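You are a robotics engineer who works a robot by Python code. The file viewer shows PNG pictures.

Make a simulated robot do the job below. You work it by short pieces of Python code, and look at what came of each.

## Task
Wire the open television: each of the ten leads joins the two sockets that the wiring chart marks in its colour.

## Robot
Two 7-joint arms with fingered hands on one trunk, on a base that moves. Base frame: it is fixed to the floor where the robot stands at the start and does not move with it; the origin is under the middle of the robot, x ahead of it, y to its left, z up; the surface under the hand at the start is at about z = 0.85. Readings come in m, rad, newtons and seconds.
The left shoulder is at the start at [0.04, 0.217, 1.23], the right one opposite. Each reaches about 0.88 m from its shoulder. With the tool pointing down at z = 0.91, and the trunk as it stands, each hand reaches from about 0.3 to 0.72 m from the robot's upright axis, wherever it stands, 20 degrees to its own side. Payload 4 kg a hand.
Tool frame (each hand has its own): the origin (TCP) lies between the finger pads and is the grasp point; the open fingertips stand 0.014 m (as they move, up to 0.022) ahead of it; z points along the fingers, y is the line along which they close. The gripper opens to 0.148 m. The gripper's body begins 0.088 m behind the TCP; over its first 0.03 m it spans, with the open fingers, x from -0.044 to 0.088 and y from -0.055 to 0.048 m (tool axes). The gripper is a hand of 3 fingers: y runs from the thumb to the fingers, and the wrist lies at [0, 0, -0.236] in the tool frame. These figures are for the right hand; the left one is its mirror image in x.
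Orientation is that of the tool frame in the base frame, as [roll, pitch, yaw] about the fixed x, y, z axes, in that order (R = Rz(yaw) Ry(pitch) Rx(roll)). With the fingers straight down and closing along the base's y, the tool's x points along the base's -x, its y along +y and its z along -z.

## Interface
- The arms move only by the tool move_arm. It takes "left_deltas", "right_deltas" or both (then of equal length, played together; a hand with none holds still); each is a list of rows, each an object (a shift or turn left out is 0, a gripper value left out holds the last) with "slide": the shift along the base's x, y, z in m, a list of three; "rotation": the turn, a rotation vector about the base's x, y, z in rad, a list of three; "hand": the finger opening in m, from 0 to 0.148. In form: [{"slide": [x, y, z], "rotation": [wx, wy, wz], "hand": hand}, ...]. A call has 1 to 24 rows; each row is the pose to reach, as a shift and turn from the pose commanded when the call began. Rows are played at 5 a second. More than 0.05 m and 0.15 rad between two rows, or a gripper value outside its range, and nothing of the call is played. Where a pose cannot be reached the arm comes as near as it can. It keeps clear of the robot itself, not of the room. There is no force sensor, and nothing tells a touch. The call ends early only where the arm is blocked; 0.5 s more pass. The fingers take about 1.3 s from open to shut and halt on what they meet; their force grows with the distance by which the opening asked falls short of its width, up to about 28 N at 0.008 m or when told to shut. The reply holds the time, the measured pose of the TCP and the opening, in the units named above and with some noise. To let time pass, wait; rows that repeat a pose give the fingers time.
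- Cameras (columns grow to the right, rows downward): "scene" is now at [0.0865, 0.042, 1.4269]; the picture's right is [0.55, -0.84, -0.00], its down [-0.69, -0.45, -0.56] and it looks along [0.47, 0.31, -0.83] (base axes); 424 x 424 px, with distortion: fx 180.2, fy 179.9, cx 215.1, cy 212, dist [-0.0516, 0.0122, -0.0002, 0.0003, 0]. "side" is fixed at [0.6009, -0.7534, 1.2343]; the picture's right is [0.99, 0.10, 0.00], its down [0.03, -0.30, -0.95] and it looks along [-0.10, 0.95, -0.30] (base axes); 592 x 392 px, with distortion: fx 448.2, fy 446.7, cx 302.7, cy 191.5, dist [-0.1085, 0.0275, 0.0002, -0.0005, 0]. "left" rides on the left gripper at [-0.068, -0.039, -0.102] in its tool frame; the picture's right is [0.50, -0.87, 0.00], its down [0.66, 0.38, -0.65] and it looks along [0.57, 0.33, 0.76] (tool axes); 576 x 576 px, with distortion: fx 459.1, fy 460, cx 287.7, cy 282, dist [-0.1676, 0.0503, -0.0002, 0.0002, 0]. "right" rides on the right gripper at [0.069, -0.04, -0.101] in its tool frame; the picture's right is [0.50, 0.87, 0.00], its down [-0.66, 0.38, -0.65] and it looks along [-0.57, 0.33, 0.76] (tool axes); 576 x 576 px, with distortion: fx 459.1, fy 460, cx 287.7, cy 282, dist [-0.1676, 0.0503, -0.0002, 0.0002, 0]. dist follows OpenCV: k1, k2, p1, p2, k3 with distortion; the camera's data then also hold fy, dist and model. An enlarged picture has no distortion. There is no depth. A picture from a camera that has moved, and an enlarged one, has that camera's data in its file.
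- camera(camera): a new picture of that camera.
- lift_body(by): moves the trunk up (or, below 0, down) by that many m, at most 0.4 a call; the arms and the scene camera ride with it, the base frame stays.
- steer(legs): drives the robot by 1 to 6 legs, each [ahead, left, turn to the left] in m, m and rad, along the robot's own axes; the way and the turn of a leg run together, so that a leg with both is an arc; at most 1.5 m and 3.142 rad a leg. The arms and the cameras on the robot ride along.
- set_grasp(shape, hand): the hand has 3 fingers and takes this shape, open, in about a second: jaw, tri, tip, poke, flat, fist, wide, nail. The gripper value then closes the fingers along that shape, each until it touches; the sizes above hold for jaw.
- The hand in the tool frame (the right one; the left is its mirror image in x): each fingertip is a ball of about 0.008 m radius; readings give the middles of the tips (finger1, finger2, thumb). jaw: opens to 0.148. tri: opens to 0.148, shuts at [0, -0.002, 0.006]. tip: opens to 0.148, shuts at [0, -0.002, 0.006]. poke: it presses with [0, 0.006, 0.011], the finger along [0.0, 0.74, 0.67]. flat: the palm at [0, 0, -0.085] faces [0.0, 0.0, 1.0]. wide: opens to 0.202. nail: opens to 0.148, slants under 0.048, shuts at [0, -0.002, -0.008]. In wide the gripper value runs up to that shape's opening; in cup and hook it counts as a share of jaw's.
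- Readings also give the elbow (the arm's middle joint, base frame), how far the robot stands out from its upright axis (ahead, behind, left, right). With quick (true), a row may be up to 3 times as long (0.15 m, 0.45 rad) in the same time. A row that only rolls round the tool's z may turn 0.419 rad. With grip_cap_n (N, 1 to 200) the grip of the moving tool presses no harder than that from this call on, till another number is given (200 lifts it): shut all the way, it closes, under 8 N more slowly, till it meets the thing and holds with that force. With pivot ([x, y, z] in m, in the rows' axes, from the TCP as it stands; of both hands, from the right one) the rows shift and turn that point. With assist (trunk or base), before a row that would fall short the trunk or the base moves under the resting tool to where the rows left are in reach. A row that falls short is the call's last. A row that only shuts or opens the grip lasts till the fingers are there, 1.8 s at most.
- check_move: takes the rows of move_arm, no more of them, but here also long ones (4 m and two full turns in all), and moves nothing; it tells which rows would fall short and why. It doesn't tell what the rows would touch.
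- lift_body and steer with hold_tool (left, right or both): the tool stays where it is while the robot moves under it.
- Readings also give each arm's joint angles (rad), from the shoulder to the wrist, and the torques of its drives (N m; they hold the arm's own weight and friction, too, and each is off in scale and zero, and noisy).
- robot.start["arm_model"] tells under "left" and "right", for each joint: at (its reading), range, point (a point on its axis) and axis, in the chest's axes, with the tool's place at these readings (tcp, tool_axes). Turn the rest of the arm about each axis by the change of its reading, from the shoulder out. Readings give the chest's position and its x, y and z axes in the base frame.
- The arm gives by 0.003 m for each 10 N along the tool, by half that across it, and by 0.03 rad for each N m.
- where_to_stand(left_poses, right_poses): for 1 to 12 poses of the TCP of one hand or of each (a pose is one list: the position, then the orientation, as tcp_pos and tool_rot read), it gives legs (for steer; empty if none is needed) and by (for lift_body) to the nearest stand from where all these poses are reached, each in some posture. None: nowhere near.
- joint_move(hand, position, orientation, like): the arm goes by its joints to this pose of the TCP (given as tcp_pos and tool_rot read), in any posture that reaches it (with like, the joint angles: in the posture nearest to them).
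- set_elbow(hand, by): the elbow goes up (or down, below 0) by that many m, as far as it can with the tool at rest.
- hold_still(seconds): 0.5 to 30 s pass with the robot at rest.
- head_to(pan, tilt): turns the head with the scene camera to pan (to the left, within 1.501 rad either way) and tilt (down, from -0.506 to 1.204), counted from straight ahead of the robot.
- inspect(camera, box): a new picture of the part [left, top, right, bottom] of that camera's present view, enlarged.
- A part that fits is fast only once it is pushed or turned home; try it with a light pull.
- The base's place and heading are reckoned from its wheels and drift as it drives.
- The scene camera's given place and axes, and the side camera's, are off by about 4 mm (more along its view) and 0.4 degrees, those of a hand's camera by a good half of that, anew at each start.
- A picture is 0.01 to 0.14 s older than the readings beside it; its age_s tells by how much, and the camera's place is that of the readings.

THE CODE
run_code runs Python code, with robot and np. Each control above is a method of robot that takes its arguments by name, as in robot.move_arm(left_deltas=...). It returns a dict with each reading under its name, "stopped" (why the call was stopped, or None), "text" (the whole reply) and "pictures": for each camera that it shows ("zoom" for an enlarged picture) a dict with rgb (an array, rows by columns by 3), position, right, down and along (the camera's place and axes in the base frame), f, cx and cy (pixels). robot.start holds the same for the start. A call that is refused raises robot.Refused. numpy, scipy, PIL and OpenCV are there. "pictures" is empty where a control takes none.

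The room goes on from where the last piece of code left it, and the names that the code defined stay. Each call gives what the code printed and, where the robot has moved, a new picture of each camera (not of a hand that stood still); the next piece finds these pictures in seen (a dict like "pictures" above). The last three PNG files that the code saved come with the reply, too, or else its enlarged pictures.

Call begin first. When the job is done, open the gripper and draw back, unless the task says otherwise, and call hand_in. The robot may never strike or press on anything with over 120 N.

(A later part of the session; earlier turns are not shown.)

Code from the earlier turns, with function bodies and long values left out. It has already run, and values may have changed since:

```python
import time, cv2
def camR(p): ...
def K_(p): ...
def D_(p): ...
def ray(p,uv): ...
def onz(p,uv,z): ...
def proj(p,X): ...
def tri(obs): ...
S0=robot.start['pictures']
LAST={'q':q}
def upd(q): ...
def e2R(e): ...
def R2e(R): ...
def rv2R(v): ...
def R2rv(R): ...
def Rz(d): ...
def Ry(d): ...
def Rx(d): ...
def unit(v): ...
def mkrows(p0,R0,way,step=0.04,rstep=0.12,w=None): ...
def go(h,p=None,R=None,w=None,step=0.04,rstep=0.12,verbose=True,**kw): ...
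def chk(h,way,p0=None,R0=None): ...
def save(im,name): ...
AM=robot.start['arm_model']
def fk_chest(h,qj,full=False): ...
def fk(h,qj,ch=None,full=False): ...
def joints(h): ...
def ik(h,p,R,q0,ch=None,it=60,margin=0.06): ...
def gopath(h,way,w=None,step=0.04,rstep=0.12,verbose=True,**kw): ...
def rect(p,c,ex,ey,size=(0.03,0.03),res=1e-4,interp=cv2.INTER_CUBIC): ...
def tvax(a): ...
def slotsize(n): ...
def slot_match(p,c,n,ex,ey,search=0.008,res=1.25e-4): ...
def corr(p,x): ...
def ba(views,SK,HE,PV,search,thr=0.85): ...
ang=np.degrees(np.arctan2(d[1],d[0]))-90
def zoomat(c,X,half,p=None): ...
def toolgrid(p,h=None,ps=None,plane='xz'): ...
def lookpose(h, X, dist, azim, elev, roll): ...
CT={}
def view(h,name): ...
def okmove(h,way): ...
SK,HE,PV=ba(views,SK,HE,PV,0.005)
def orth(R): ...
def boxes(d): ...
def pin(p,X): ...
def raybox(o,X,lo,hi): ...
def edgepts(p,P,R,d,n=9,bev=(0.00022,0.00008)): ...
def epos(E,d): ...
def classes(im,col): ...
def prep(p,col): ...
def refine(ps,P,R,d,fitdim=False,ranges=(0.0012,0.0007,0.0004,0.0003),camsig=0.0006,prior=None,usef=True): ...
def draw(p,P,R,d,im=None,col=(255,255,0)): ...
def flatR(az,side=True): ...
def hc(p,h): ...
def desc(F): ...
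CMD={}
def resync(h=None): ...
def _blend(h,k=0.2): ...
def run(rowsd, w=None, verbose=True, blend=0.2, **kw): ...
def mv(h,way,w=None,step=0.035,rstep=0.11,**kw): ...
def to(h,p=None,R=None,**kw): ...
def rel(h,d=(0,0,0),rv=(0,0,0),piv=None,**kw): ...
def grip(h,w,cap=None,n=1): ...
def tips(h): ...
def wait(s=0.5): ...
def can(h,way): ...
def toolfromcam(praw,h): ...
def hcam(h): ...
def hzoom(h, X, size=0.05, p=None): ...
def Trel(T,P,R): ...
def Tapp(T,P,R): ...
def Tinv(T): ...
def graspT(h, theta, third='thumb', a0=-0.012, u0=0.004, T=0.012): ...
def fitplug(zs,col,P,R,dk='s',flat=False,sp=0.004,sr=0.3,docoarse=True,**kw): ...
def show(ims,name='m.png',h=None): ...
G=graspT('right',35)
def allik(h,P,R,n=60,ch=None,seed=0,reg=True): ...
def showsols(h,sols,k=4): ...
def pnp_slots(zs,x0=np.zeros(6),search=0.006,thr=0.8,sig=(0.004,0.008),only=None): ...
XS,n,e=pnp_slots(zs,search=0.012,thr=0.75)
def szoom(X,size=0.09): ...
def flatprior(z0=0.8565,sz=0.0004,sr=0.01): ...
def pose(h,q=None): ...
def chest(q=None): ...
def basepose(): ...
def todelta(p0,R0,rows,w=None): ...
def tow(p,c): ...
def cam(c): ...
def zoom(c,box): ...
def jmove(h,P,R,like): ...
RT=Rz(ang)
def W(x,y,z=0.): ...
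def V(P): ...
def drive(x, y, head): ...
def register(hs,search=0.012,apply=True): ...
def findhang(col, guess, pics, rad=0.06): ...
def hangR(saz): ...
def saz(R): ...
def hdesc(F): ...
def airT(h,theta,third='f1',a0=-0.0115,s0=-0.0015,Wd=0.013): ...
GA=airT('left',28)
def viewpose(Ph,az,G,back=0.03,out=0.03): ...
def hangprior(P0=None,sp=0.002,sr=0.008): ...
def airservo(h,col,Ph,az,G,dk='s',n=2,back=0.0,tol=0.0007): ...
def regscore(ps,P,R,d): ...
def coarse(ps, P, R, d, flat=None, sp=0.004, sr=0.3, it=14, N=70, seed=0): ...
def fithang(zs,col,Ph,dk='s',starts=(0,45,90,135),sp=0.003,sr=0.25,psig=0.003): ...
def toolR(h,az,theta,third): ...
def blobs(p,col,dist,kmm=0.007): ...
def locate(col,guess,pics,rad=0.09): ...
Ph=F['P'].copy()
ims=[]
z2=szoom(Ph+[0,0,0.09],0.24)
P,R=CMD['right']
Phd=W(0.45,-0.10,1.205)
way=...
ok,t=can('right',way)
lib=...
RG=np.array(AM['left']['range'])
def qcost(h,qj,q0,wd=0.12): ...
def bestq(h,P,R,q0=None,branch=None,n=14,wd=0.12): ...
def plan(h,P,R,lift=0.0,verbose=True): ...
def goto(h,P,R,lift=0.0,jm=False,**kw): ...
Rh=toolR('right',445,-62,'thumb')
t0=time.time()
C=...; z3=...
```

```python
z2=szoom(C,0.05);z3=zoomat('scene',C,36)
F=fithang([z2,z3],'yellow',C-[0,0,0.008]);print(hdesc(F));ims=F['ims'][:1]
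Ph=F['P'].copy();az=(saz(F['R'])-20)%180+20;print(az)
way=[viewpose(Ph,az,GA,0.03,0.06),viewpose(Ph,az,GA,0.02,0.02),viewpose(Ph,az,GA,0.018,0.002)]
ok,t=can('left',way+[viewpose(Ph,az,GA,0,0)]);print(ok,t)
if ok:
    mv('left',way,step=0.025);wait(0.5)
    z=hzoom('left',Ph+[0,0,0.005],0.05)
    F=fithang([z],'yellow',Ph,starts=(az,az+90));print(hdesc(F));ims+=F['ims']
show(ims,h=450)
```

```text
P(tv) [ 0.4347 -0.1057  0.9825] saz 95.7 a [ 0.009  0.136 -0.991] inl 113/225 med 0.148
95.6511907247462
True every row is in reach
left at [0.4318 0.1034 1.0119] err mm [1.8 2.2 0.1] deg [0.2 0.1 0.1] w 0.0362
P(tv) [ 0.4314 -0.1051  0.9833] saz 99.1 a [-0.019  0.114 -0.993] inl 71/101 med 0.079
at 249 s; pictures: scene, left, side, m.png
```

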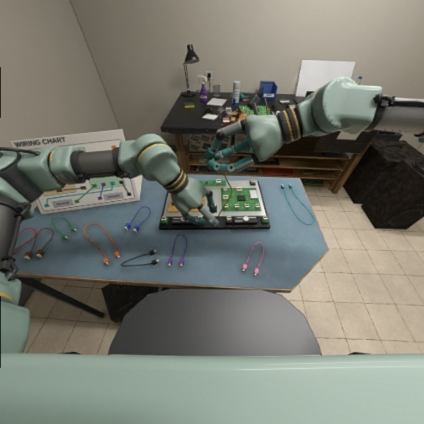

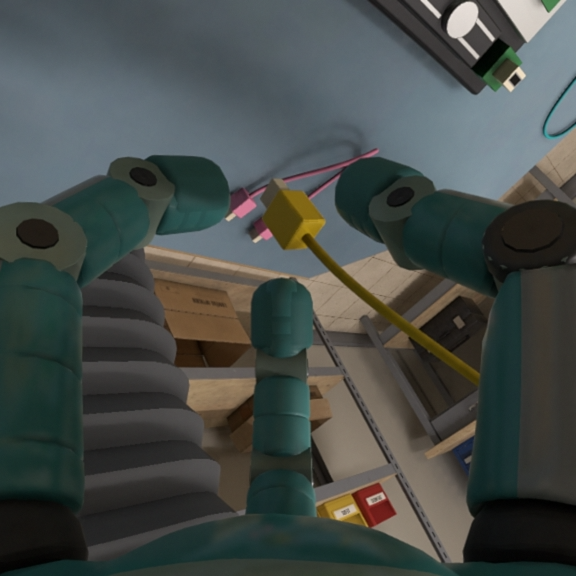

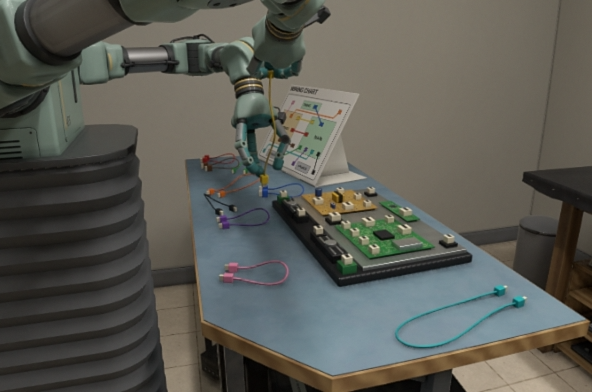

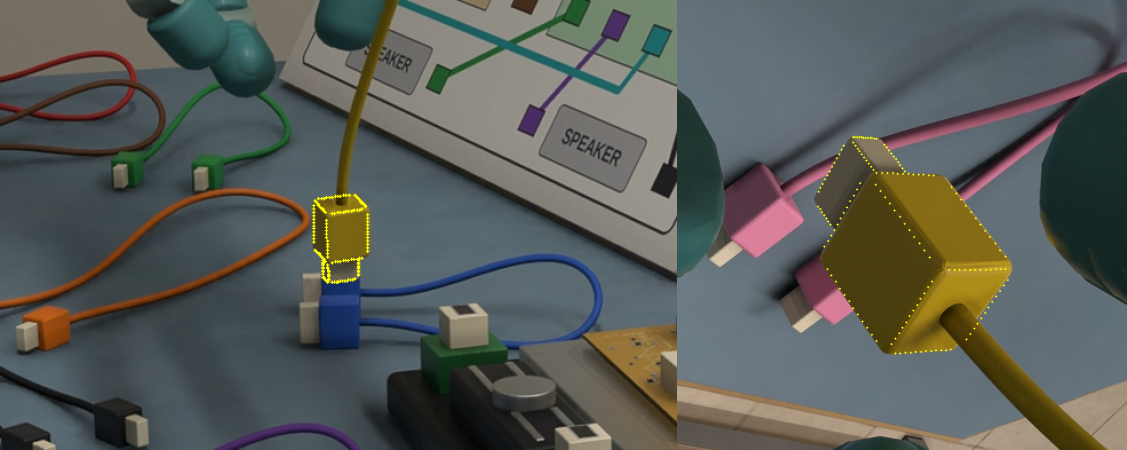

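```python
def flipto(R,Rref):
    return R if R[:,2]@Rref[:,2]>0 else R@np.diag([1,-1,-1.])
def track(h,col,F,dk='s',size=0.05,extra=(),sp=0.0015,sr=0.06,psig=0.003):
    z=hzoom(h,F['P']-F['R'][:,0]*0.005,size);P0,R0=F['P'],F['R']
    pr=lambda P,R:np.r_[(P-P0)/psig*2,R2rv(R@R0.T)/0.1]
    zs=[z]+list(extra);cs=1e-5 if len(zs)==1 else 0.001
    c=[fitplug(zs,col,P0,R0,dk,sp=sp,sr=sr,prior=pr,camsig=cs,docoarse=dc) for dc in(True,False)]
    G=max(c,key=lambda f:f['inl']);G['z']=z;G['P']=G['P']+G['off'][0];G['R']=flipto(G['R'],R0);return G
def servo(h,col,F,G,dk='s',n=2,back=0.0,tol=0.0008,maxd=0.03,mininl=40,fixR=None):
    for i in range(n+1):
        F=track(h,col,F,dk);z=F['z']
        Pg,Rg=Tapp((F['P'],F['R'] if fixR is None else fixR(F['R'])),*G);d=Pg-back*Rg[:,2]-z['tool'][0];rv=R2rv(Rg@z['tool'][1].T)
        print(hdesc(F),'d',(V(d)*1000).round(1),'rv',np.degrees(rv).round(1))
        F['d_']=d;F['ok']=F['inl']>=mininl and np.linalg.norm(d)<maxd
        if i==n or (np.linalg.norm(d)<tol and np.linalg.norm(rv)<0.05) or not F['ok']:break
        rel(h,d,rv,step=0.008,verbose=False)
    return F
F['R']=flipto(F['R'],hangR(az))
F=servo('left','yellow',F,GA,n=3)
im1=F['ims'][0]
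if F['ok'] and np.linalg.norm(F['d_'])<0.0015:
    q=grip('left',0.0,cap=5);print(tips('left'));wait(1.0);print(tips('left'),LAST['q']['left_width'])
z=hzoom('left',F['P']+[0,0,0.005],0.05);z2=szoom(F['P'],0.05);z3=zoomat('scene',F['P'],36)
show([im1,z['rgb'],z2['rgb'],z3['rgb']],h=400)
```

```text
P(tv) [ 0.4314 -0.1053  0.9832] saz 97.6 a [-0.02   0.122 -0.992] inl 71/102 med 0.054 d [ -4.4 -12.2 -14.6] rv [5.8 3.8 2. ]
P(tv) [ 0.432  -0.1081  0.984 ] saz 98.6 a [-0.016  0.122 -0.992] inl 74/95 med 0.035 d [1.1 1.6 0.1] rv [ 0.2 -0.4  0.8]
P(tv) [ 0.4324 -0.1071  0.9845] saz 98.3 a [-0.021  0.122 -0.992] inl 71/96 med 0.057 d [ 0.4 -1.4 -0.2] rv [-0.   0.3 -0. ]
P(tv) [ 0.4314 -0.107   0.984 ] saz 98.3 a [-0.021  0.122 -0.992] inl 75/96 med 0.053 d [ 0.3 -0.2 -0.2] rv [-0.1  0.4 -0.1]
[[-0.0075  0.0059  0.0061]
 [ 0.0133  0.0079  0.0066]
 [ 0.0007 -0.0168  0.0058]]
[[-0.0053  0.0031  0.0048]
 [ 0.0115  0.0077  0.0058]
 [-0.001  -0.0148  0.006 ]] 0.0109
at 254 s; pictures: scene, left, side, m.png
```

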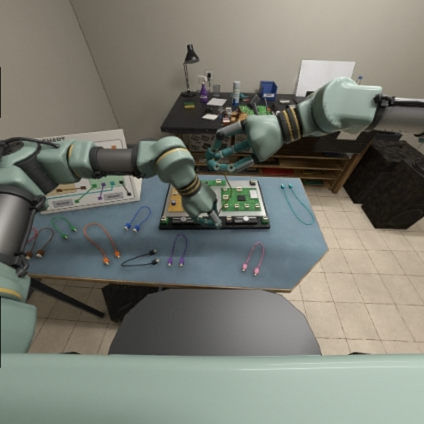

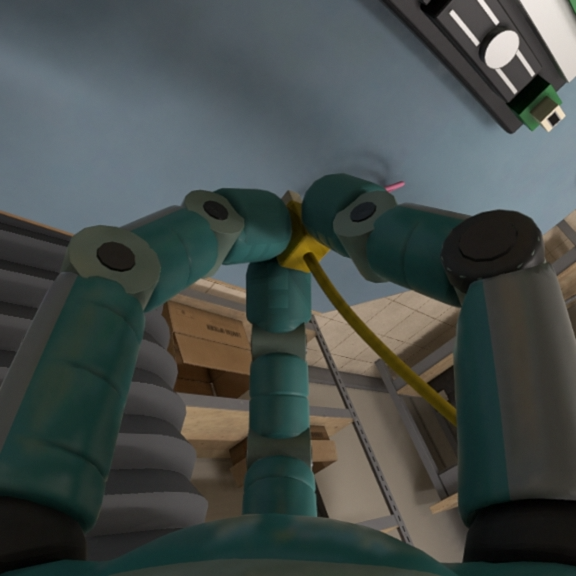

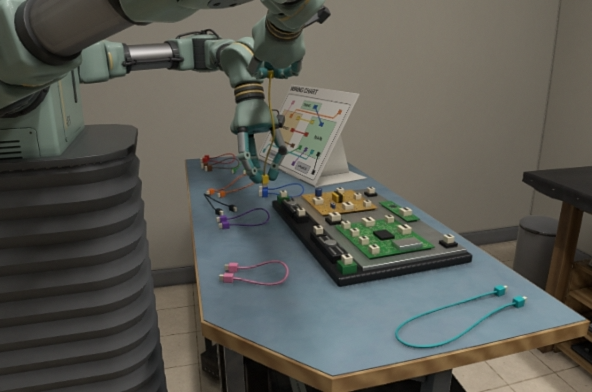

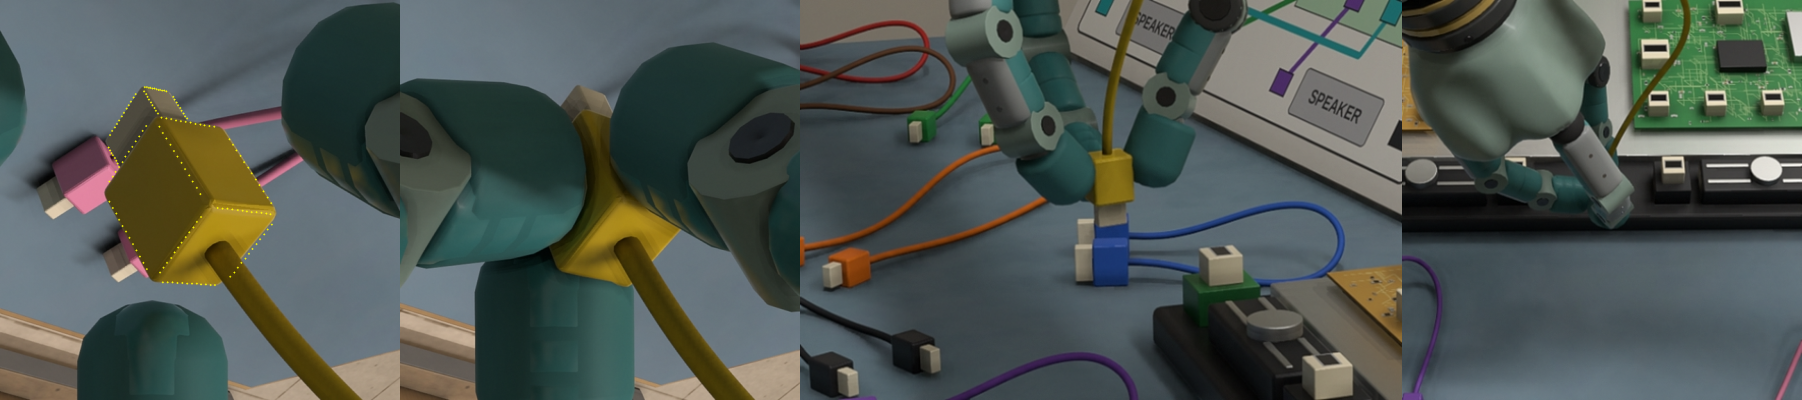

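```python
grip('left',0.0,cap=12);wait(0.5);print(tips('left'))
F2=track('left','yellow',F,extra=[szoom(F['P'],0.05)],size=0.035);print(hdesc(F2),F2['off'])
Tin=Trel(F2['z']['tool'],F2['P'],F2['R']);T0=Tinv(GA)
print('in hand',Tin[0],T0[0],'dev in plug frame',T0[1].T@(Tin[0]-T0[0])*1000,np.degrees(R2rv(T0[1].T@Tin[1])))
F1=track('left','yellow',F2,size=0.035);print(hdesc(F1))
Tin1=Trel(F1['z']['tool'],F1['P'],F1['R'])
print('dev own cam',T0[1].T@(Tin1[0]-T0[0])*1000,np.degrees(R2rv(T0[1].T@Tin1[1])))
show(F2['ims']+F1['ims'],h=500)
```

```text
[[-0.0037  0.0024  0.0037]
 [ 0.0097  0.0081  0.0051]
 [ 0.0004 -0.0135  0.0045]]
P(tv) [ 0.4317 -0.1095  0.9842] saz 94.8 a [ 0.    -0.088 -0.996] inl 84/144 med 0.083 [[-0.0003 -0.0003 -0.    ]
 [ 0.0005  0.0002  0.    ]]
in hand [ 0.0027 -0.0018  0.0163] [ 0.0005 -0.0003  0.0154] dev in plug frame [-0.4679 -0.1982 -2.6692] [ 3.6115 12.0094  0.5157]
P(tv) [ 0.4306 -0.1111  0.9824] saz 93.3 a [ 0.03  -0.048 -0.998] inl 36/52 med 0.090
dev own cam [ 1.1858  1.0809 -4.3442] [ 4.9367  9.8709 -1.5776]
at 255 s; pictures: scene, side, m.png
```

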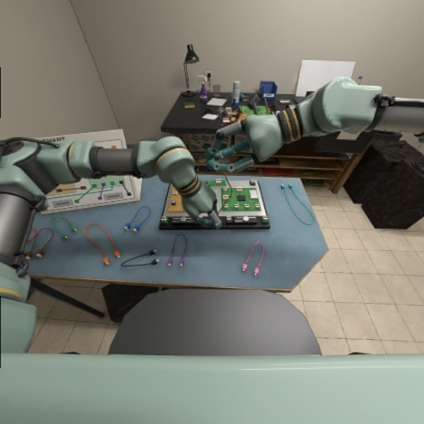

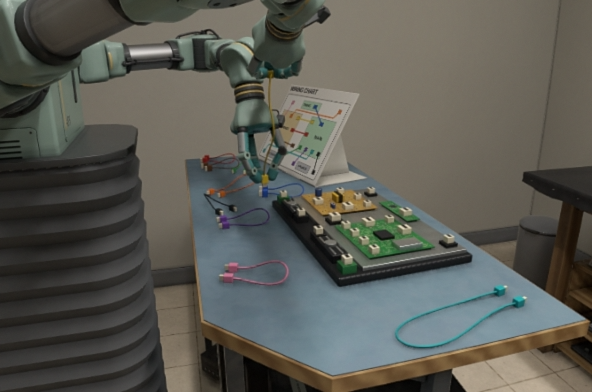

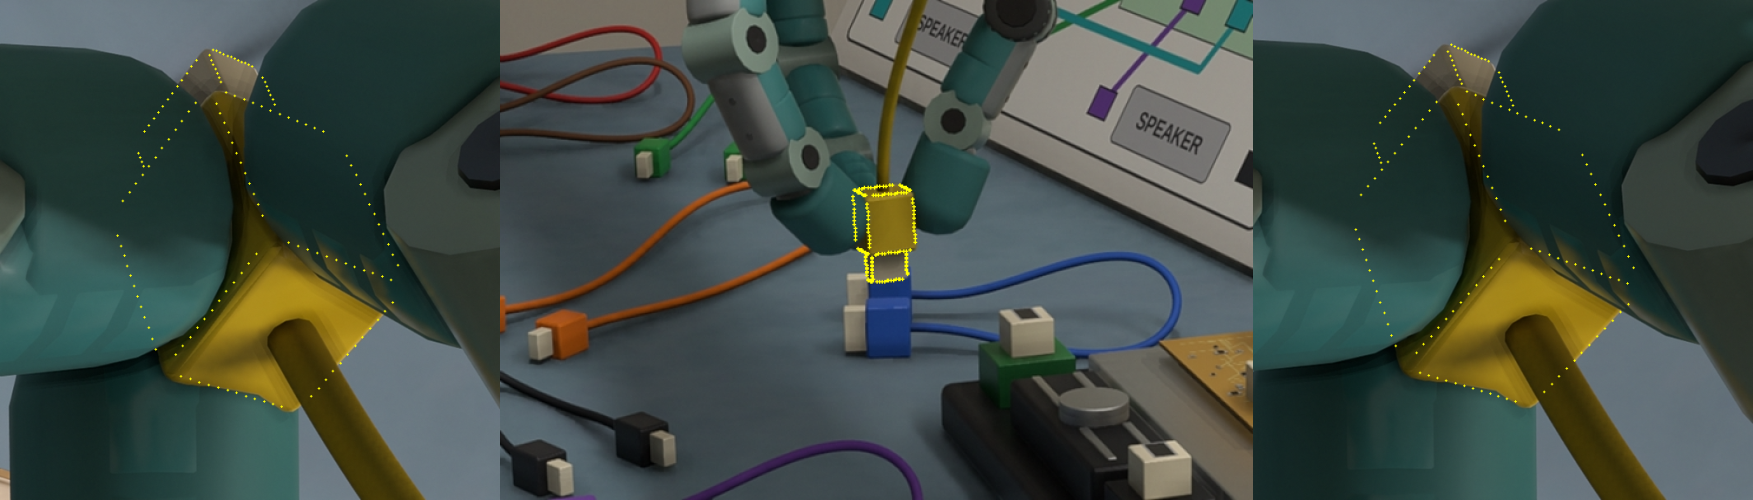

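```python
sc0=S0['scene'];sd0=corr(S0['side'],XS)
print('chart TR',V(tri([(sc0,(177,98)),(sd0,(360,93))])[0]),'BR',V(tri([(sc0,(181,174)),(sd0,(312,187))])[0]),'BL',V(tri([(sc0,(92,177)),(sd0,(257,157))])[0]),'foot',V(tri([(sc0,(185,148)),(sd0,(367,178))])[0]))
print('TL',V(tri([(sc0,(69,102)),(sd0,(291,88))])[0]))
for n,uv in dict(a=(108,72),b=(147,345)).items():print('tv corner',V(onz(hc(S0['right'],'right'),uv,0.868)))
lib=r'''
def handsph(h,w=0.014):
    r0=0.0055+w*0.55;S=[]
    for ph in(30,150,270):
        c,s=np.cos(np.radians(ph)),np.sin(np.radians(ph));dr=r0-0.014
        for r,z,ra in[(r0,0.005,0.009),(0.021+dr*.95,-0.004,0.0098),(0.029+dr*.85,-0.013,0.010),(0.038+dr*.75,-0.026,0.009),(0.047+dr*.6,-0.04,0.011),(0.046+dr*.4,-0.055,0.0105),(0.044+dr*.2,-0.07,0.0105),(0.042,-0.085,0.011)]:
            S.append([r*c,r*s,z,ra])
        S.append([0.03*c,0.03*s,-0.102,0.022])
    m=1 if h=='right' else -1
    S+=[[0,0,-0.115,0.036],[0,0,-0.15,0.033],[0,0,-0.185,0.034],[0,0,-0.236,0.055],[m*0.08,-0.046,-0.11,0.02],[m*0.055,-0.032,-0.115,0.012],[m*0.07,-0.04,-0.13,0.012]]
    return np.array(S)
def sph(h,T,w=0.014):
    S=handsph(h,w);return T[0]+S[:,:3]@T[1].T,S[:,3]
def armsph(h,qj,ch=None):
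    p,R,pts,ax=fk(h,qj,ch,True);C=[];r=[]
    for t in np.linspace(0.3,1,5):C.append(pts[1]+(pts[3]-pts[1])*t);r.append(0.055+0.03*(t>0.8))
    for t in np.linspace(0.2,1,6):C.append(pts[3]+(pts[5]-pts[3])*t);r.append(0.05)
    return np.array(C),np.array(r)
def gapSS(A,B): return (np.linalg.norm(A[0][:,None]-B[0][None],axis=2)-A[1][:,None]-B[1][None]).min()
def seggap(S,a,b):
    d=b-a;t=np.clip((S[0]-a)@d/(d@d),0,1);return (np.linalg.norm(a+t[:,None]*d-S[0],axis=1)-S[1]).min()
def boxgap(S,lo,hi):
    X=S[0]@RT;d=np.maximum(np.maximum(lo-X,X-hi),0);return (np.linalg.norm(d,axis=1)-S[1]).min()
def tvgap(S,top=0.897): return boxgap(S,np.array([0.505,-0.325,0.8]),np.array([0.775,0.115,top]))
def chartgap(S): return (np.linalg.norm(S[0][:,None]-CHART[None],axis=2)-S[1][:,None]).min()-0.005
def tablegap(S): return (S[0][:,2]-S[1]).min()-0.85
def obspose(h,X,dist,azim,elev,roll,pix=(288,95)):
    l=-W(np.cos(np.radians(elev))*np.cos(np.radians(azim)),np.cos(np.radians(elev))*np.sin(np.radians(azim)),np.sin(np.radians(elev)))
    up=np.array([0,0,1.]);dn=rv2R(l*np.radians(roll))@unit(up-l*(up@l));A=np.stack([np.cross(dn,l),dn,l],1)
    lc=unit([(pix[0]-288)/450,(pix[1]-282)/450,1]);dc=unit(np.array([0,1.,0])-lc*lc[1]);B=np.stack([np.cross(dc,lc),dc,lc],1)
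    R=A@B.T@CT[h][1].T;return np.array(X)-l*dist-R@CT[h][0],R
def chestat(x,y,head,z=None):
    pc,Rc=chest();R=Rz(ang+head);return W(x,y,pc[2] if z is None else z)+R@np.array([0.005,0,0]),R
def sockT(n,flip,dz=0.0):
    return SK[n]+[0,0,dz],hangR(0 if flip else 180)
def toolfor(T,Tin): return Tapp(T,*Tinv(Tin))
def reach(h,T,ch,branch=None,q0=None):
    q0=joints(h) if q0 is None else q0;rng=np.random.default_rng(2);out=[]
    for s in range(10):
        qs=q0+(rng.normal(0,[.3,.25,.6,.3,.7,.3,1.8]) if s else 0)
        if branch is not None and np.sign(qs[5])!=branch: qs[5]*=-1;qs[4]=rng.uniform(-2.5,2.5)
        qj,ok=ik(h,T[0],T[1],qs,ch,it=40)
        if ok and qj[1]<1.7 and np.sign(qj[5])==(branch or np.sign(q0[5])):out.append((np.minimum(qj-RG[:,0],RG[:,1]-qj).min(),qj))
    return max(out,key=lambda t:t[0]) if out else (-1,None)
'''
open('lib5.py','w').write(lib);exec(lib)
INH={'left':Tin}
Tr0=Tinv(G);INH['right']=(Tr0[0],Tr0[1]@Rz(-10))
for h,n in(('left','yellowA'),('right','yellowB')):
    for flip in(0,1):
        T=toolfor(sockT(n,flip),INH[h])
        print(h,flip,'z',V(T[1][:,2]))
        for hd in(-30,-20,-10,0,10,20,30):
            r=[reach(h,T,chestat(-0.008,-0.10,hd),br) for br in(1,-1)]
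            if max(r[0][0],r[1][0])>0:print('  ',hd,[(round(a,2),None if b is None else b.round(1)) for a,b in r])
```

```text
chart TR [0.8125 0.2576 1.1141] BR [0.6627 0.2437 0.8507] BL [0.5891 0.643  0.8555] foot [0.855  0.2731 0.8502]
TL [0.7389 0.6804 1.105 ]
tv corner [ 0.5012 -0.3192  0.868 ]
tv corner [ 0.7802 -0.3196  0.868 ]
left 0 z [ 0.2744  0.0319 -0.9611]
   -30 [(np.float64(0.64), array([ 1.6,  0.9, -1.9,  1.5, -2.2,  1.4,  1.9])), (np.float64(0.95), array([ 1.4,  0.9, -1.6,  1.5,  1.7, -1.6, -0.4]))]
   -20 [(np.float64(0.66), array([ 1.6,  0.6, -1.9,  1.3, -2.1,  1.4,  1.9])), (np.float64(1.0), array([ 1.4,  0.6, -1.6,  1.3,  1.7, -1.6, -0.5]))]
   -10 [(np.float64(0.66), array([ 1.5,  0.4, -1.8,  1.1, -2.2,  1.5,  1.7])), (np.float64(0.77), array([ 1.4,  0.4, -1.5,  1.1,  1.7, -1.6, -0.6]))]
   0 [(np.float64(0.46), array([ 1.4,  0.1, -1.6,  0.8, -2.3,  1.5,  1.4])), (np.float64(0.46), array([ 1.4,  0.1, -1.5,  0.8,  1.7, -1.6, -0.8]))]
left 1 z [-0.2744 -0.0319 -0.9611]
   -30 [(np.float64(0.23), array([ 1.5,  0.5, -1.8,  0.3, -1.9,  2. , -2.4])), (np.float64(0.16), array([ 1.5,  0.4, -1.9,  0.2,  2.7, -2. ,  2.1]))]
right 0 z [-0.      0.4226 -0.9063]
   10 [(np.float64(0.56), array([ 1.5,  0.3, -2. ,  0.6, -1.2,  1.4,  1.4])), (np.float64(0.56), array([ 1.4,  0.4, -1.4,  0.6,  2.3, -1.6, -0.8]))]
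   20 [(np.float64(0.64), array([ 1.6,  0.7, -1.9,  1. , -1.3,  1.2,  1.7])), (np.float64(0.9), array([ 1.1,  0.6, -0.9,  1. ,  2. , -1.8, -0.5]))]
   30 [(np.float64(0.6), array([ 1.6,  1. , -2. ,  1.2, -1.3,  1.1,  1.8])), (np.float64(0.79), array([ 1.1,  1. , -1. ,  1.2,  2.1, -1.6, -0.5]))]
right 1 z [-0.     -0.4226 -0.9063]
   30 [(np.float64(0.16), array([ 1.7,  0.4, -2.4,  0.9, -1.7,  1.7, -1.2])), (np.float64(0.07), array([ 1.7,  0.4, -2.5,  0.9,  2.5, -1.6,  2.9]))]
at 255 s; pictures: none, as the robot has not moved
```

```python
BR,BL,TL,TR=W(0.663,0.244,0.85),W(0.589,0.643,0.85),W(0.739,0.680,1.11),W(0.8125,0.258,1.114)
CHART=np.array([(BR*(1-s)+BL*s)*(1-t)+(TR*(1-s)+TL*s)*t for s in np.linspace(0,1,28) for t in np.linspace(0,1,22)]+[(BR*(1-s)+TR*s)*(1-t)+W(0.855,0.273,0.85)*t for s in np.linspace(0,0.8,12) for t in np.linspace(0.1,1,12)])
lib=r'''
THIRD={'left':'f1','right':'thumb'};LEN=dict(yellow=0.235)
def edir(h):
    m=1 if h=='right' else -1
    return np.array({'thumb':[0,-1.,0],'f1':[m*0.866,0.5,0],'f2':[-m*0.866,0.5,0]}[THIRD[h]])
def exitpt(h,T): return T[0]+T[1]@(-edir(h)*0.035+[0,0,-0.02])
def cordneed(TL_,TR_):
    a,b=exitpt('left',TL_),exitpt('right',TR_);d=np.linalg.norm(a-b);u=(b-a)/max(d,1e-6);x=0
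    for h,T,v in(('left',TL_,u),('right',TR_,-u)):
        c=-(T[1]@edir(h))@v;x+=0.04+0.09*max(0,-c)**2*(0.5 if abs((T[1][:,2]@v))>0.7 else 1)
    return d+x
other={'left':'right','right':'left'}
def findobs(ho,X,Tins,L=None,ch=None,azs=None,w=0.014,top=0.92,nbest=4,dists=(0.19,0.22,0.26),elevs=(15,22,30,38),wq=0.1,pixs=((288,100),),prefaz=None):
    hi=other[ho];Si=sph(hi,Tins);Si2=sph(hi,(Tins[0]+[0,0,0.03],Tins[1]));ch=ch or chest();c=[]
    azs=azs if azs is not None else (range(180,361,15) if ho=='right' else range(0,181,15))
    for az in azs:
        for el in elevs:
            for D in dists:
                for ro in(-90,-60,-30,0,30,60,90):
                  for pix in pixs:
                    T=obspose(ho,X,D,az,el,ro,pix);S=sph(ho,T,w)
                    if tvgap(S,top)<0.012 or tablegap(S)<0.03 or min(gapSS(S,Si),gapSS(S,Si2))<0.018:continue
                    need=0
                    if L:
                        need=cordneed(*((Tins,T) if ho=='right' else (T,Tins)))
                        if need>L-0.015:continue
                    cp=T[0]+T[1]@CT[ho][0];vis=min(seggap(Si2,cp,X+[0,0,0.034]),seggap(Si,cp,X+[0,0,0.002]))
                    if chartgap(S)<0.02:continue
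                    sc=min(vis,0.004)*300-D*4-abs(el-24)*0.01-np.linalg.norm(R2rv(T[1]@CMD[ho][1].T))*wq-(abs((az-prefaz+180)%360-180)*0.004 if prefaz is not None else 0)
                    c.append((sc,az,el,D,ro,vis,need,T))
    c.sort(key=lambda t:-t[0]);out=[]
    for t in c[:60]:
        m,qj=reach(ho,t[-1],ch)
        if m>0.2 and gapSS(armsph(ho,qj,ch),Si)>0.02 and chartgap(armsph(ho,qj,ch))>0.02:
            out.append(t+(qj,));print('obs az %d el %d D %.2f roll %d vis %.1f need %.3f'%(t[1],t[2],t[3],t[4],t[5]*1000,t[6]),V(t[7][0]),qj.round(1))
            if len(out)>=nbest:break
    return out
def can2(wl,wr):
    t=robot.check_move(left_deltas=todelta(*CMD['left'],wl),right_deltas=todelta(*CMD['right'],wr))['text'];return ('every row is in reach' in t),t.split('\n')[0:2]
def lerpT(A,B,t): return A[0]+(B[0]-A[0])*t,rv2R(R2rv(B[1]@A[1].T)*t)@A[1]
def rows2(wl,wr,step=0.03,rstep=0.1):
    a,b=CMD['left'],CMD['right'];L=[];Rr=[]
    for A,B in zip(wl,wr):
        n=int(np.ceil(max(1e-6,*[max(np.linalg.norm(y[0]-x[0])/step,np.linalg.norm(R2rv(y[1]@x[1].T))/rstep) for x,y in((a,A),(b,B))])))
        for i in range(1,n+1):L.append(lerpT(a,A,i/n));Rr.append(lerpT(b,B,i/n))
        a,b=A,B
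    return L,Rr
def audit2(wl,wr):
    L,Rr=rows2(wl,wr)
    return dict(hh=min(gapSS(sph('left',a),sph('right',b)) for a,b in zip(L,Rr)),cord=max(cordneed(a,b) for a,b in zip(L,Rr)),tv=min(min(tvgap(sph('left',a)),tvgap(sph('right',b))) for a,b in zip(L,Rr)),chart=min(chartgap(sph('left',a)) for a in L))
def mv2(wl,wr,step=0.03,rstep=0.1,**kw):
    L,Rr=rows2(wl,wr,step,rstep);return run({'left':L,'right':Rr},**kw)
'''
open('lib6.py','w').write(lib);exec(lib)
Tins=toolfor(sockT('yellowA',0),INH['left'])
t0=time.time();ob=findobs('right',SK['yellowA'],Tins,L=0.25,top=0.90);print(time.time()-t0)
print(cordneed(CMD['left'],CMD['right']),joints('right'))
```

```text
31.221607208251953
0.2360510187739021 [ 1.981  0.766 -1.799  1.981  2.601 -0.606  2.62 ]
at 255 s; pictures: none, as the robot has not moved
```

```python
X=SK['yellowA'];Si=sph('left',Tins);Si2=sph('left',(Tins[0]+[0,0,0.03],Tins[1]));res=[]
for az in range(240,361,20):
    for el in(20,30,40):
        for D in(0.2,0.23):
            for ro in(-120,-90,-60,-30,0,30,60,90,120):
                T=obspose('right',X,D,az,el,ro,(288,100));need=cordneed(Tins,T)
                if need>0.24:continue
                S=sph('right',T);g1=tvgap(S);g2=min(gapSS(S,Si),gapSS(S,Si2))
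                if g1<0.012 or g2<0.015:continue
                cp=T[0]+T[1]@CT['right'][0];vis=min(seggap(Si2,cp,X+[0,0,0.034]),seggap(Si,cp,X+[0,0,0.002]))
                res.append((az,el,D,ro,round(need,3),round(g1,3),round(g2,3),round(vis,4),V(T[0]-0.236*T[1][:,2])))
print(len(res))
for r in sorted(res,key=lambda r:r[-1][0])[:25]:print(r)
```

```text
158
(240, 20, 0.23, 30, np.float64(0.213), np.float64(0.049), np.float64(0.024), np.float64(-0.0004), array([ 0.6065, -0.3166,  1.1074]))
(240, 40, 0.23, 120, np.float64(0.205), np.float64(0.033), np.float64(0.035), np.float64(-0.0022), array([ 0.6365, -0.3525,  1.0642]))
(240, 20, 0.23, 60, np.float64(0.203), np.float64(0.025), np.float64(0.036), np.float64(-0.0004), array([ 0.637 , -0.3515,  1.0663]))
(260, 20, 0.23, 0, np.float64(0.224), np.float64(0.055), np.float64(0.016), np.float64(-0.0031), array([ 0.646 , -0.3142,  1.1224]))
(240, 40, 0.2, 120, np.float64(0.183), np.float64(0.014), np.float64(0.016), np.float64(-0.0022), array([ 0.648 , -0.3326,  1.045 ]))
(240, 30, 0.23, 90, np.float64(0.2), np.float64(0.031), np.float64(0.035), np.float64(-0.0015), array([ 0.6529, -0.356 ,  1.0626]))
(240, 30, 0.23, 60, np.float64(0.194), np.float64(0.049), np.float64(0.024), np.float64(-0.0015), array([ 0.6539, -0.3221,  1.1144]))
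(240, 40, 0.23, 90, np.float64(0.194), np.float64(0.05), np.float64(0.022), np.float64(-0.0022), array([ 0.6695, -0.3272,  1.11  ]))
(280, 20, 0.23, -30, np.float64(0.237), np.float64(0.049), np.float64(0.024), np.float64(-0.0038), array([ 0.6823, -0.3301,  1.1073]))
(260, 20, 0.23, 30, np.float64(0.198), np.float64(0.049), np.float64(0.022), np.float64(-0.0031), array([ 0.7039, -0.33  ,  1.1074]))
(300, 40, 0.23, -90, np.float64(0.231), np.float64(0.05), np.float64(0.022), np.float64(-0.0038), array([ 0.7169, -0.3273,  1.1099]))
(300, 30, 0.23, -60, np.float64(0.231), np.float64(0.049), np.float64(0.022), np.float64(-0.0031), array([ 0.7324, -0.3222,  1.1142]))
(300, 30, 0.23, -90, np.float64(0.238), np.float64(0.031), np.float64(0.032), np.float64(-0.0031), array([ 0.7335, -0.3561,  1.0624]))
(300, 40, 0.2, -120, np.float64(0.219), np.float64(0.014), np.float64(0.016), np.float64(-0.0038), array([ 0.7385, -0.3327,  1.0448]))
(260, 40, 0.23, 120, np.float64(0.198), np.float64(0.033), np.float64(0.032), np.float64(-0.0061), array([ 0.7443, -0.3535,  1.0642]))
(260, 20, 0.23, 60, np.float64(0.194), np.float64(0.025), np.float64(0.032), np.float64(-0.0031), array([ 0.7444, -0.3523,  1.0663]))
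(260, 40, 0.2, 120, np.float64(0.176), np.float64(0.014), np.float64(0.017), np.float64(-0.0061), array([ 0.7483, -0.3309,  1.045 ]))
(300, 20, 0.23, -60, np.float64(0.236), np.float64(0.024), np.float64(0.033), np.float64(-0.0016), array([ 0.7493, -0.3516,  1.0661]))
(300, 40, 0.23, -120, np.float64(0.228), np.float64(0.033), np.float64(0.032), np.float64(-0.0038), array([ 0.75  , -0.3526,  1.0641]))
(260, 30, 0.23, 60, np.float64(0.188), np.float64(0.049), np.float64(0.022), np.float64(-0.005), array([ 0.7503, -0.3189,  1.1144]))
(260, 30, 0.23, 90, np.float64(0.194), np.float64(0.031), np.float64(0.032), np.float64(-0.005), array([ 0.7609, -0.3511,  1.0626]))
(260, 40, 0.23, 90, np.float64(0.188), np.float64(0.05), np.float64(0.023), np.float64(-0.0061), array([ 0.7667, -0.3184,  1.11  ]))
(300, 20, 0.23, -30, np.float64(0.217), np.float64(0.049), np.float64(0.022), np.float64(-0.0016), array([ 0.7797, -0.3167,  1.1073]))
(280, 20, 0.23, 30, np.float64(0.191), np.float64(0.049), np.float64(0.027), np.float64(-0.0038), array([ 0.8   , -0.3093,  1.1074]))
(320, 40, 0.23, -90, np.float64(0.221), np.float64(0.05), np.float64(0.025), np.float64(-0.0003), array([ 0.8113, -0.3023,  1.1099]))
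at 255 s; pictures: none, as the robot has not moved
```

```python
def findobs(ho,X,Tins,L=None,ch=None,azs=None,w=0.014,top=0.90,nbest=3,dists=(0.2,0.23,0.26),elevs=(15,25,35),wq=0.1,pix=(288,100),prefaz=None,hover=0.03,tgt=None,prefel=24,rolls=range(-120,121,30)):
    hi=other[ho];Si=sph(hi,Tins);Si2=sph(hi,(Tins[0]+[0,0,hover],Tins[1]));ch=ch or chest();c=[]
    sh=ch[0]+ch[1]@np.array([0.035,0.217*(1 if ho=='left' else -1),0]);tgt=X+[0,0,0.001] if tgt is None else tgt
    azs=azs if azs is not None else (range(180,361,15) if ho=='right' else range(0,181,15))
    for az in azs:
        for el in elevs:
            for D in dists:
                for ro in rolls:
                    T=obspose(ho,X,D,az,el,ro,pix);need=0
                    if np.linalg.norm(T[0]-0.236*T[1][:,2]-sh)>0.625:continue
                    if L:
                        need=cordneed(*((Tins,T) if ho=='right' else (T,Tins)))
                        if need>L-0.015:continue
                    S=sph(ho,T,w)
                    if tvgap(S,top)<0.015 or tablegap(S)<0.03 or min(gapSS(S,Si),gapSS(S,Si2))<0.018:continue
                    cp=T[0]+T[1]@CT[ho][0];vis=seggap(Si,cp,tgt)
                    sc=min(vis,0.005)*200-D*4-abs(el-prefel)*0.01-np.linalg.norm(R2rv(T[1]@CMD[ho][1].T))*wq-(abs((az-prefaz+180)%360-180)*0.004 if prefaz is not None else 0)
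                    c.append((sc,az,el,D,ro,vis,need,T))
    c.sort(key=lambda t:-t[0]);out=[]
    for t in c[:40]:
        if chartgap(sph(ho,t[-1],w))<0.02:continue
        m,qj=reach(ho,t[-1],ch)
        if m>0.15 and gapSS(armsph(ho,qj,ch),Si)>0.02 and chartgap(armsph(ho,qj,ch))>0.02:
            out.append(t+(qj,));print('obs az %d el %d D %.2f roll %d vis %.1f need %.3f'%(t[1],t[2],t[3],t[4],t[5]*1000,t[6]),V(t[7][0]),qj.round(1))
            if len(out)>=nbest:break
    return out
Pl,Rl=Tapp(CMD['left'],*INH['left'])
t0=time.time();ob=findobs('right',Pl,CMD['left'],L=0.235,hover=0,tgt=Pl+Rl[:,0]*0.003,elevs=(0,10,20),prefel=5,prefaz=230,wq=0.03,nbest=6);print(time.time()-t0)
ob2=findobs('right',SK['yellowA'],Tins,L=0.25,tgt=SK['yellowA']-[0,0,0.004])
```

```text
obs az 225 el 10 D 0.20 roll 120 vis 6.0 need 0.188 [ 0.4011 -0.1921  0.9754] [ 0.1  0.8 -0.6  2.2  2.  -0.3  0. ]
obs az 225 el 10 D 0.20 roll 90 vis 6.0 need 0.172 [ 0.4079 -0.1935  0.9968] [ 0.8  1.1 -1.3  2.2  0.3 -0.   1.3]
obs az 225 el 0 D 0.20 roll 90 vis 7.6 need 0.179 [ 0.407  -0.1944  0.9831] [ 0.1  0.8 -0.5  2.1  2.1 -0.4 -0.6]
obs az 240 el 10 D 0.20 roll 120 vis 7.5 need 0.188 [ 0.424  -0.1972  0.9754] [ 0.2  0.6 -0.3  1.9  2.3 -1.1  0.1]
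obs az 225 el 0 D 0.20 roll 60 vis 7.6 need 0.168 [ 0.4028 -0.1902  1.0048] [ 0.5  1.1 -0.9  2.3  1.  -0.2  0.1]
obs az 240 el 10 D 0.20 roll 90 vis 7.5 need 0.171 [ 0.4308 -0.1968  0.9968] [ 0.3  0.7 -0.4  2.   2.2 -1.1 -0.1]
6.438316345214844
obs az 240 el 15 D 0.23 roll 30 vis 5.0 need 0.220 [ 0.6642 -0.1405  0.961 ] [ 1.1  0.4 -1.1  1.1  2.1 -1.1 -1.1]
obs az 225 el 25 D 0.23 roll 60 vis 3.6 need 0.209 [ 0.6565 -0.1369  0.9622] [ 1.1  0.5 -1.2  1.3  1.9 -0.9 -0.3]
obs az 225 el 25 D 0.23 roll 30 vis 3.6 need 0.209 [ 0.65   -0.1209  0.9766] [ 1.4  0.5 -1.5  1.4  1.7 -0.8 -0.4]
at 255 s; pictures: none, as the robot has not moved
```

```python
TLn=(CMD['left'][0]+[0,0,0.04],CMD['left'][1]);Pl,Rl=Tapp(TLn,*INH['left'])
TRn=obspose('right',Pl,0.2,245,15,130,(288,100))
mid=(lerpT(CMD['right'],TRn,0.5)[0]+W(0,-0.035,0),lerpT(CMD['right'],TRn,0.5)[1])
wl=[TLn,TLn];wr=[mid,TRn]
print(audit2(wl,wr),np.degrees(R2rv(TRn[1]@CMD['right'][1].T)));ok,t=can2(wl,wr);print(ok,t)
if ok:
    mv2(wl,wr);wait(0.5)
    zo=hzoom('right',Pl,0.04);zi=hzoom('left',Pl-Rl[:,0]*0.005,0.035)
    Pl,Rl=Tapp(zi['tool'],*INH['left'])
    Fo=fitplug([zo],'yellow',Pl,Rl,sp=0.002,sr=0.1,camsig=1e-5);print(hdesc(Fo))
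    Fb=fitplug([zi,zo],'yellow',Fo['P'],Fo['R'],camsig=0.002,docoarse=False,ranges=(0.002,0.001,0.0005,0.0003));print(hdesc(Fb),Fb['off'])
    for f in(Fo,Fb):
        Ti=Trel(zi['tool'],f['P']+f['off'][0],f['R']);print(Ti[0],'dev',T0[1].T@(Ti[0]-T0[0])*1000,np.degrees(R2rv(T0[1].T@Ti[1])))
    show(Fo['ims']+Fb['ims'],h=500)
```

```text
{'hh': np.float64(0.024786969452974886), 'cord': np.float64(0.22340976885884373), 'tv': np.float64(0.09288579351162266), 'chart': np.float64(0.3402908704740558)} [ 46.7138 -94.7065  24.6081]
True ['every row is in reach', 'left fingertips at the last pose, as now bent (base frame): [[0.432, 0.092, 1.032], [0.427, 0.078, 1.035], [0.448, 0.089, 1.035]]']
left at [0.4342 0.0878 1.0383] err mm [ 1.5 -1.6  1.3] deg [-0.  -0.3  0. ] w 0.0096
right at [ 0.4721 -0.0037  1.016 ] err mm [ 1.6 -2.4 -0.5] deg [-0.2  0.2  0. ] w 0.0056
P(tv) [ 0.4331 -0.1113  1.0229] saz 96.6 a [-0.006 -0.107 -0.994] inl 58/86 med 0.082
P(tv) [ 0.432  -0.1127  1.0233] saz 95.7 a [ 0.003 -0.093 -0.996] inl 96/125 med 0.077 [[-0.0005  0.0003  0.0002]
 [ 0.0005 -0.0003 -0.0002]]
[ 0.0021 -0.0026  0.0179] dev [ 0.9338 -1.2036 -3.3707] [ 1.8323 13.0592  1.0241]
[ 0.0036 -0.0017  0.0176] dev [ 0.3088  0.331  -3.9065] [ 2.6537 12.3248  0.3026]
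at 260 s; pictures: scene, right, left, side, m.png
```

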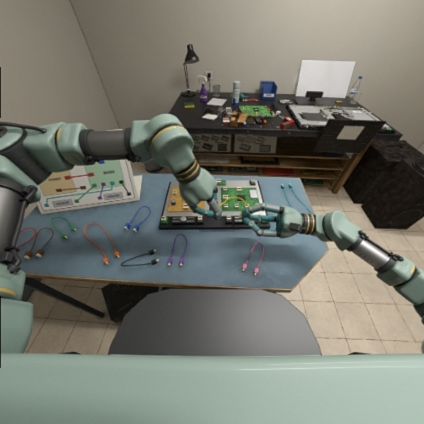

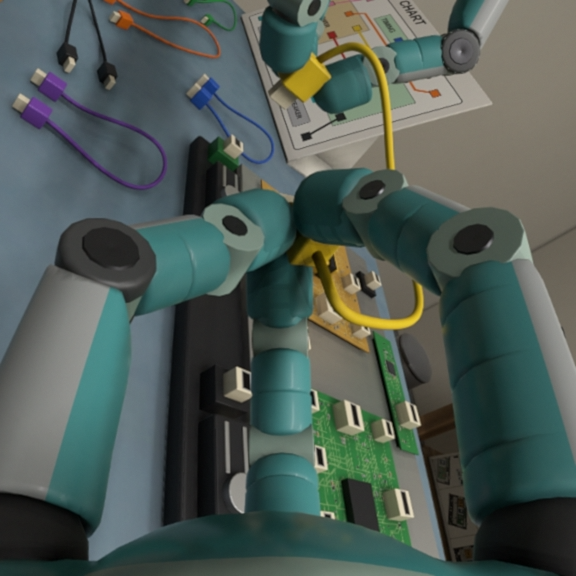

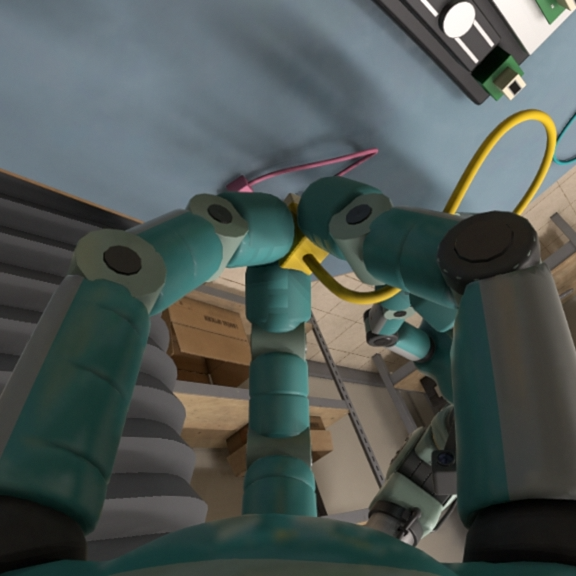

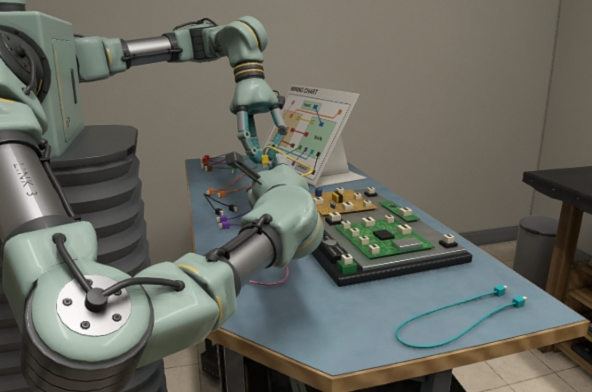

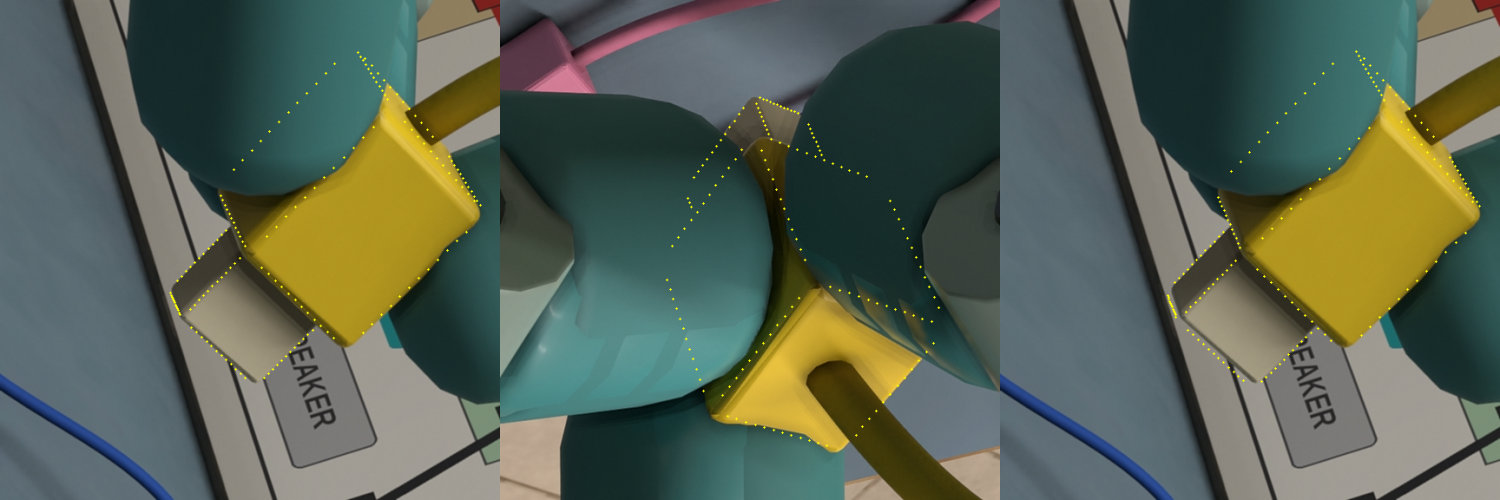

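```python
print(joints('right'),V(LAST['q']['right_elbow']))
q=upd(robot.set_elbow(hand='right',by=0.3));print(q['stopped'],joints('right'),V(q['right_elbow']),pose('right')[0]-CMD['right'][0])
INH['left']=(np.array([0.0032,-0.0018,0.0171]),Ti[1])
Tins=toolfor(sockT('yellowA',0),INH['left'])
TRo=obspose('right',SK['yellowA'],0.23,228,25,55,(288,100))
up=lambda T,d:(T[0]+(np.array([0,0,d]) if np.isscalar(d) else d),T[1])
sh=W(-0.2,-0.03,0.10)
wl=[up(Tins,sh+[0,0,0.02]),up(Tins,W(-0.03,0,0.07)),up(Tins,0.02)];wr=[up(TRo,sh),up(TRo,W(-0.03,0,0.05)),TRo]
print(audit2(wl,wr),can2(wl,wr),V(TRo[0]),V(Tins[0]))
```

```text
[ 0.497  0.932 -0.744  1.963  2.588 -0.763  0.089] [ 0.1553 -0.5992  1.0218]
None [ 0.689  1.018 -1.031  1.965  2.838 -0.644 -0.192] [ 0.1748 -0.6153  1.0621] [ 0.001  -0.0009 -0.0001]
{'hh': np.float64(0.027750590138173402), 'cord': np.float64(0.2008280346138677), 'tv': np.float64(0.017571273693489438), 'chart': np.float64(0.23484268135209516)} (True, ['every row is in reach', 'left fingertips at the last pose, as now bent (base frame): [[0.64, 0.241, 0.926], [0.655, 0.235, 0.929], [0.645, 0.257, 0.93]]']) [ 0.6607 -0.1363  0.9651] [ 0.685  -0.0477  0.912 ]
at 261 s; pictures: scene, side
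```

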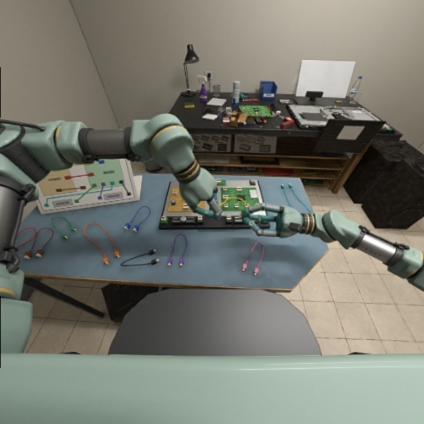

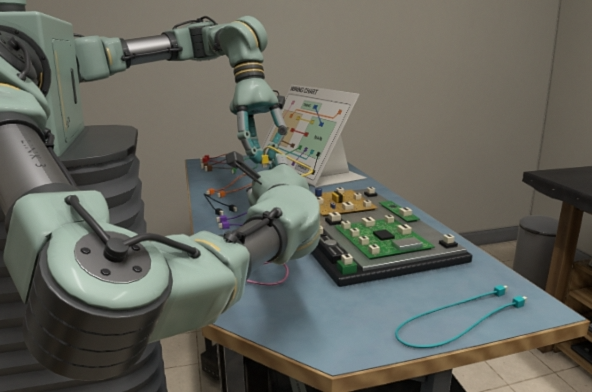

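```python
mv2(wl[:1],wr[:1]);print(V(LAST['q']['right_elbow']),V(LAST['q']['left_elbow']))
mv2(wl[1:2],wr[1:2]);print(V(LAST['q']['right_elbow']),V(LAST['q']['left_elbow']),joints('left'),joints('right'))
```

```text
left at [0.4725 0.1305 1.0322] err mm [-0.7 -1.3  0.2] deg [ 0.2 -0.   0.2] w 0.0107
right at [0.4879 0.04   1.0656] err mm [-0.1 -1.2  0.5] deg [ 0.  -0.1 -0.2] w 0.0067
[ 0.2626 -0.596   1.1664] [0.386  0.1925 1.2803]
left at [0.6166 0.2313 0.984 ] err mm [1.5 1.2 2. ] deg [-0.   0.1 -0.1] w 0.0114
right at [0.6306 0.1417 1.0126] err mm [ 0.6  2.3 -2.5] deg [-0.2  0.1 -0.1] w 0.0068
[ 0.3356 -0.4914  1.1299] [0.3986 0.1526 1.2327] [ 1.623  0.19  -1.696  1.124 -2.197  1.607  1.585] [ 1.267  0.574 -1.26   1.456  1.943 -0.909 -0.182]
at 267 s; pictures: scene, right, left, side
```

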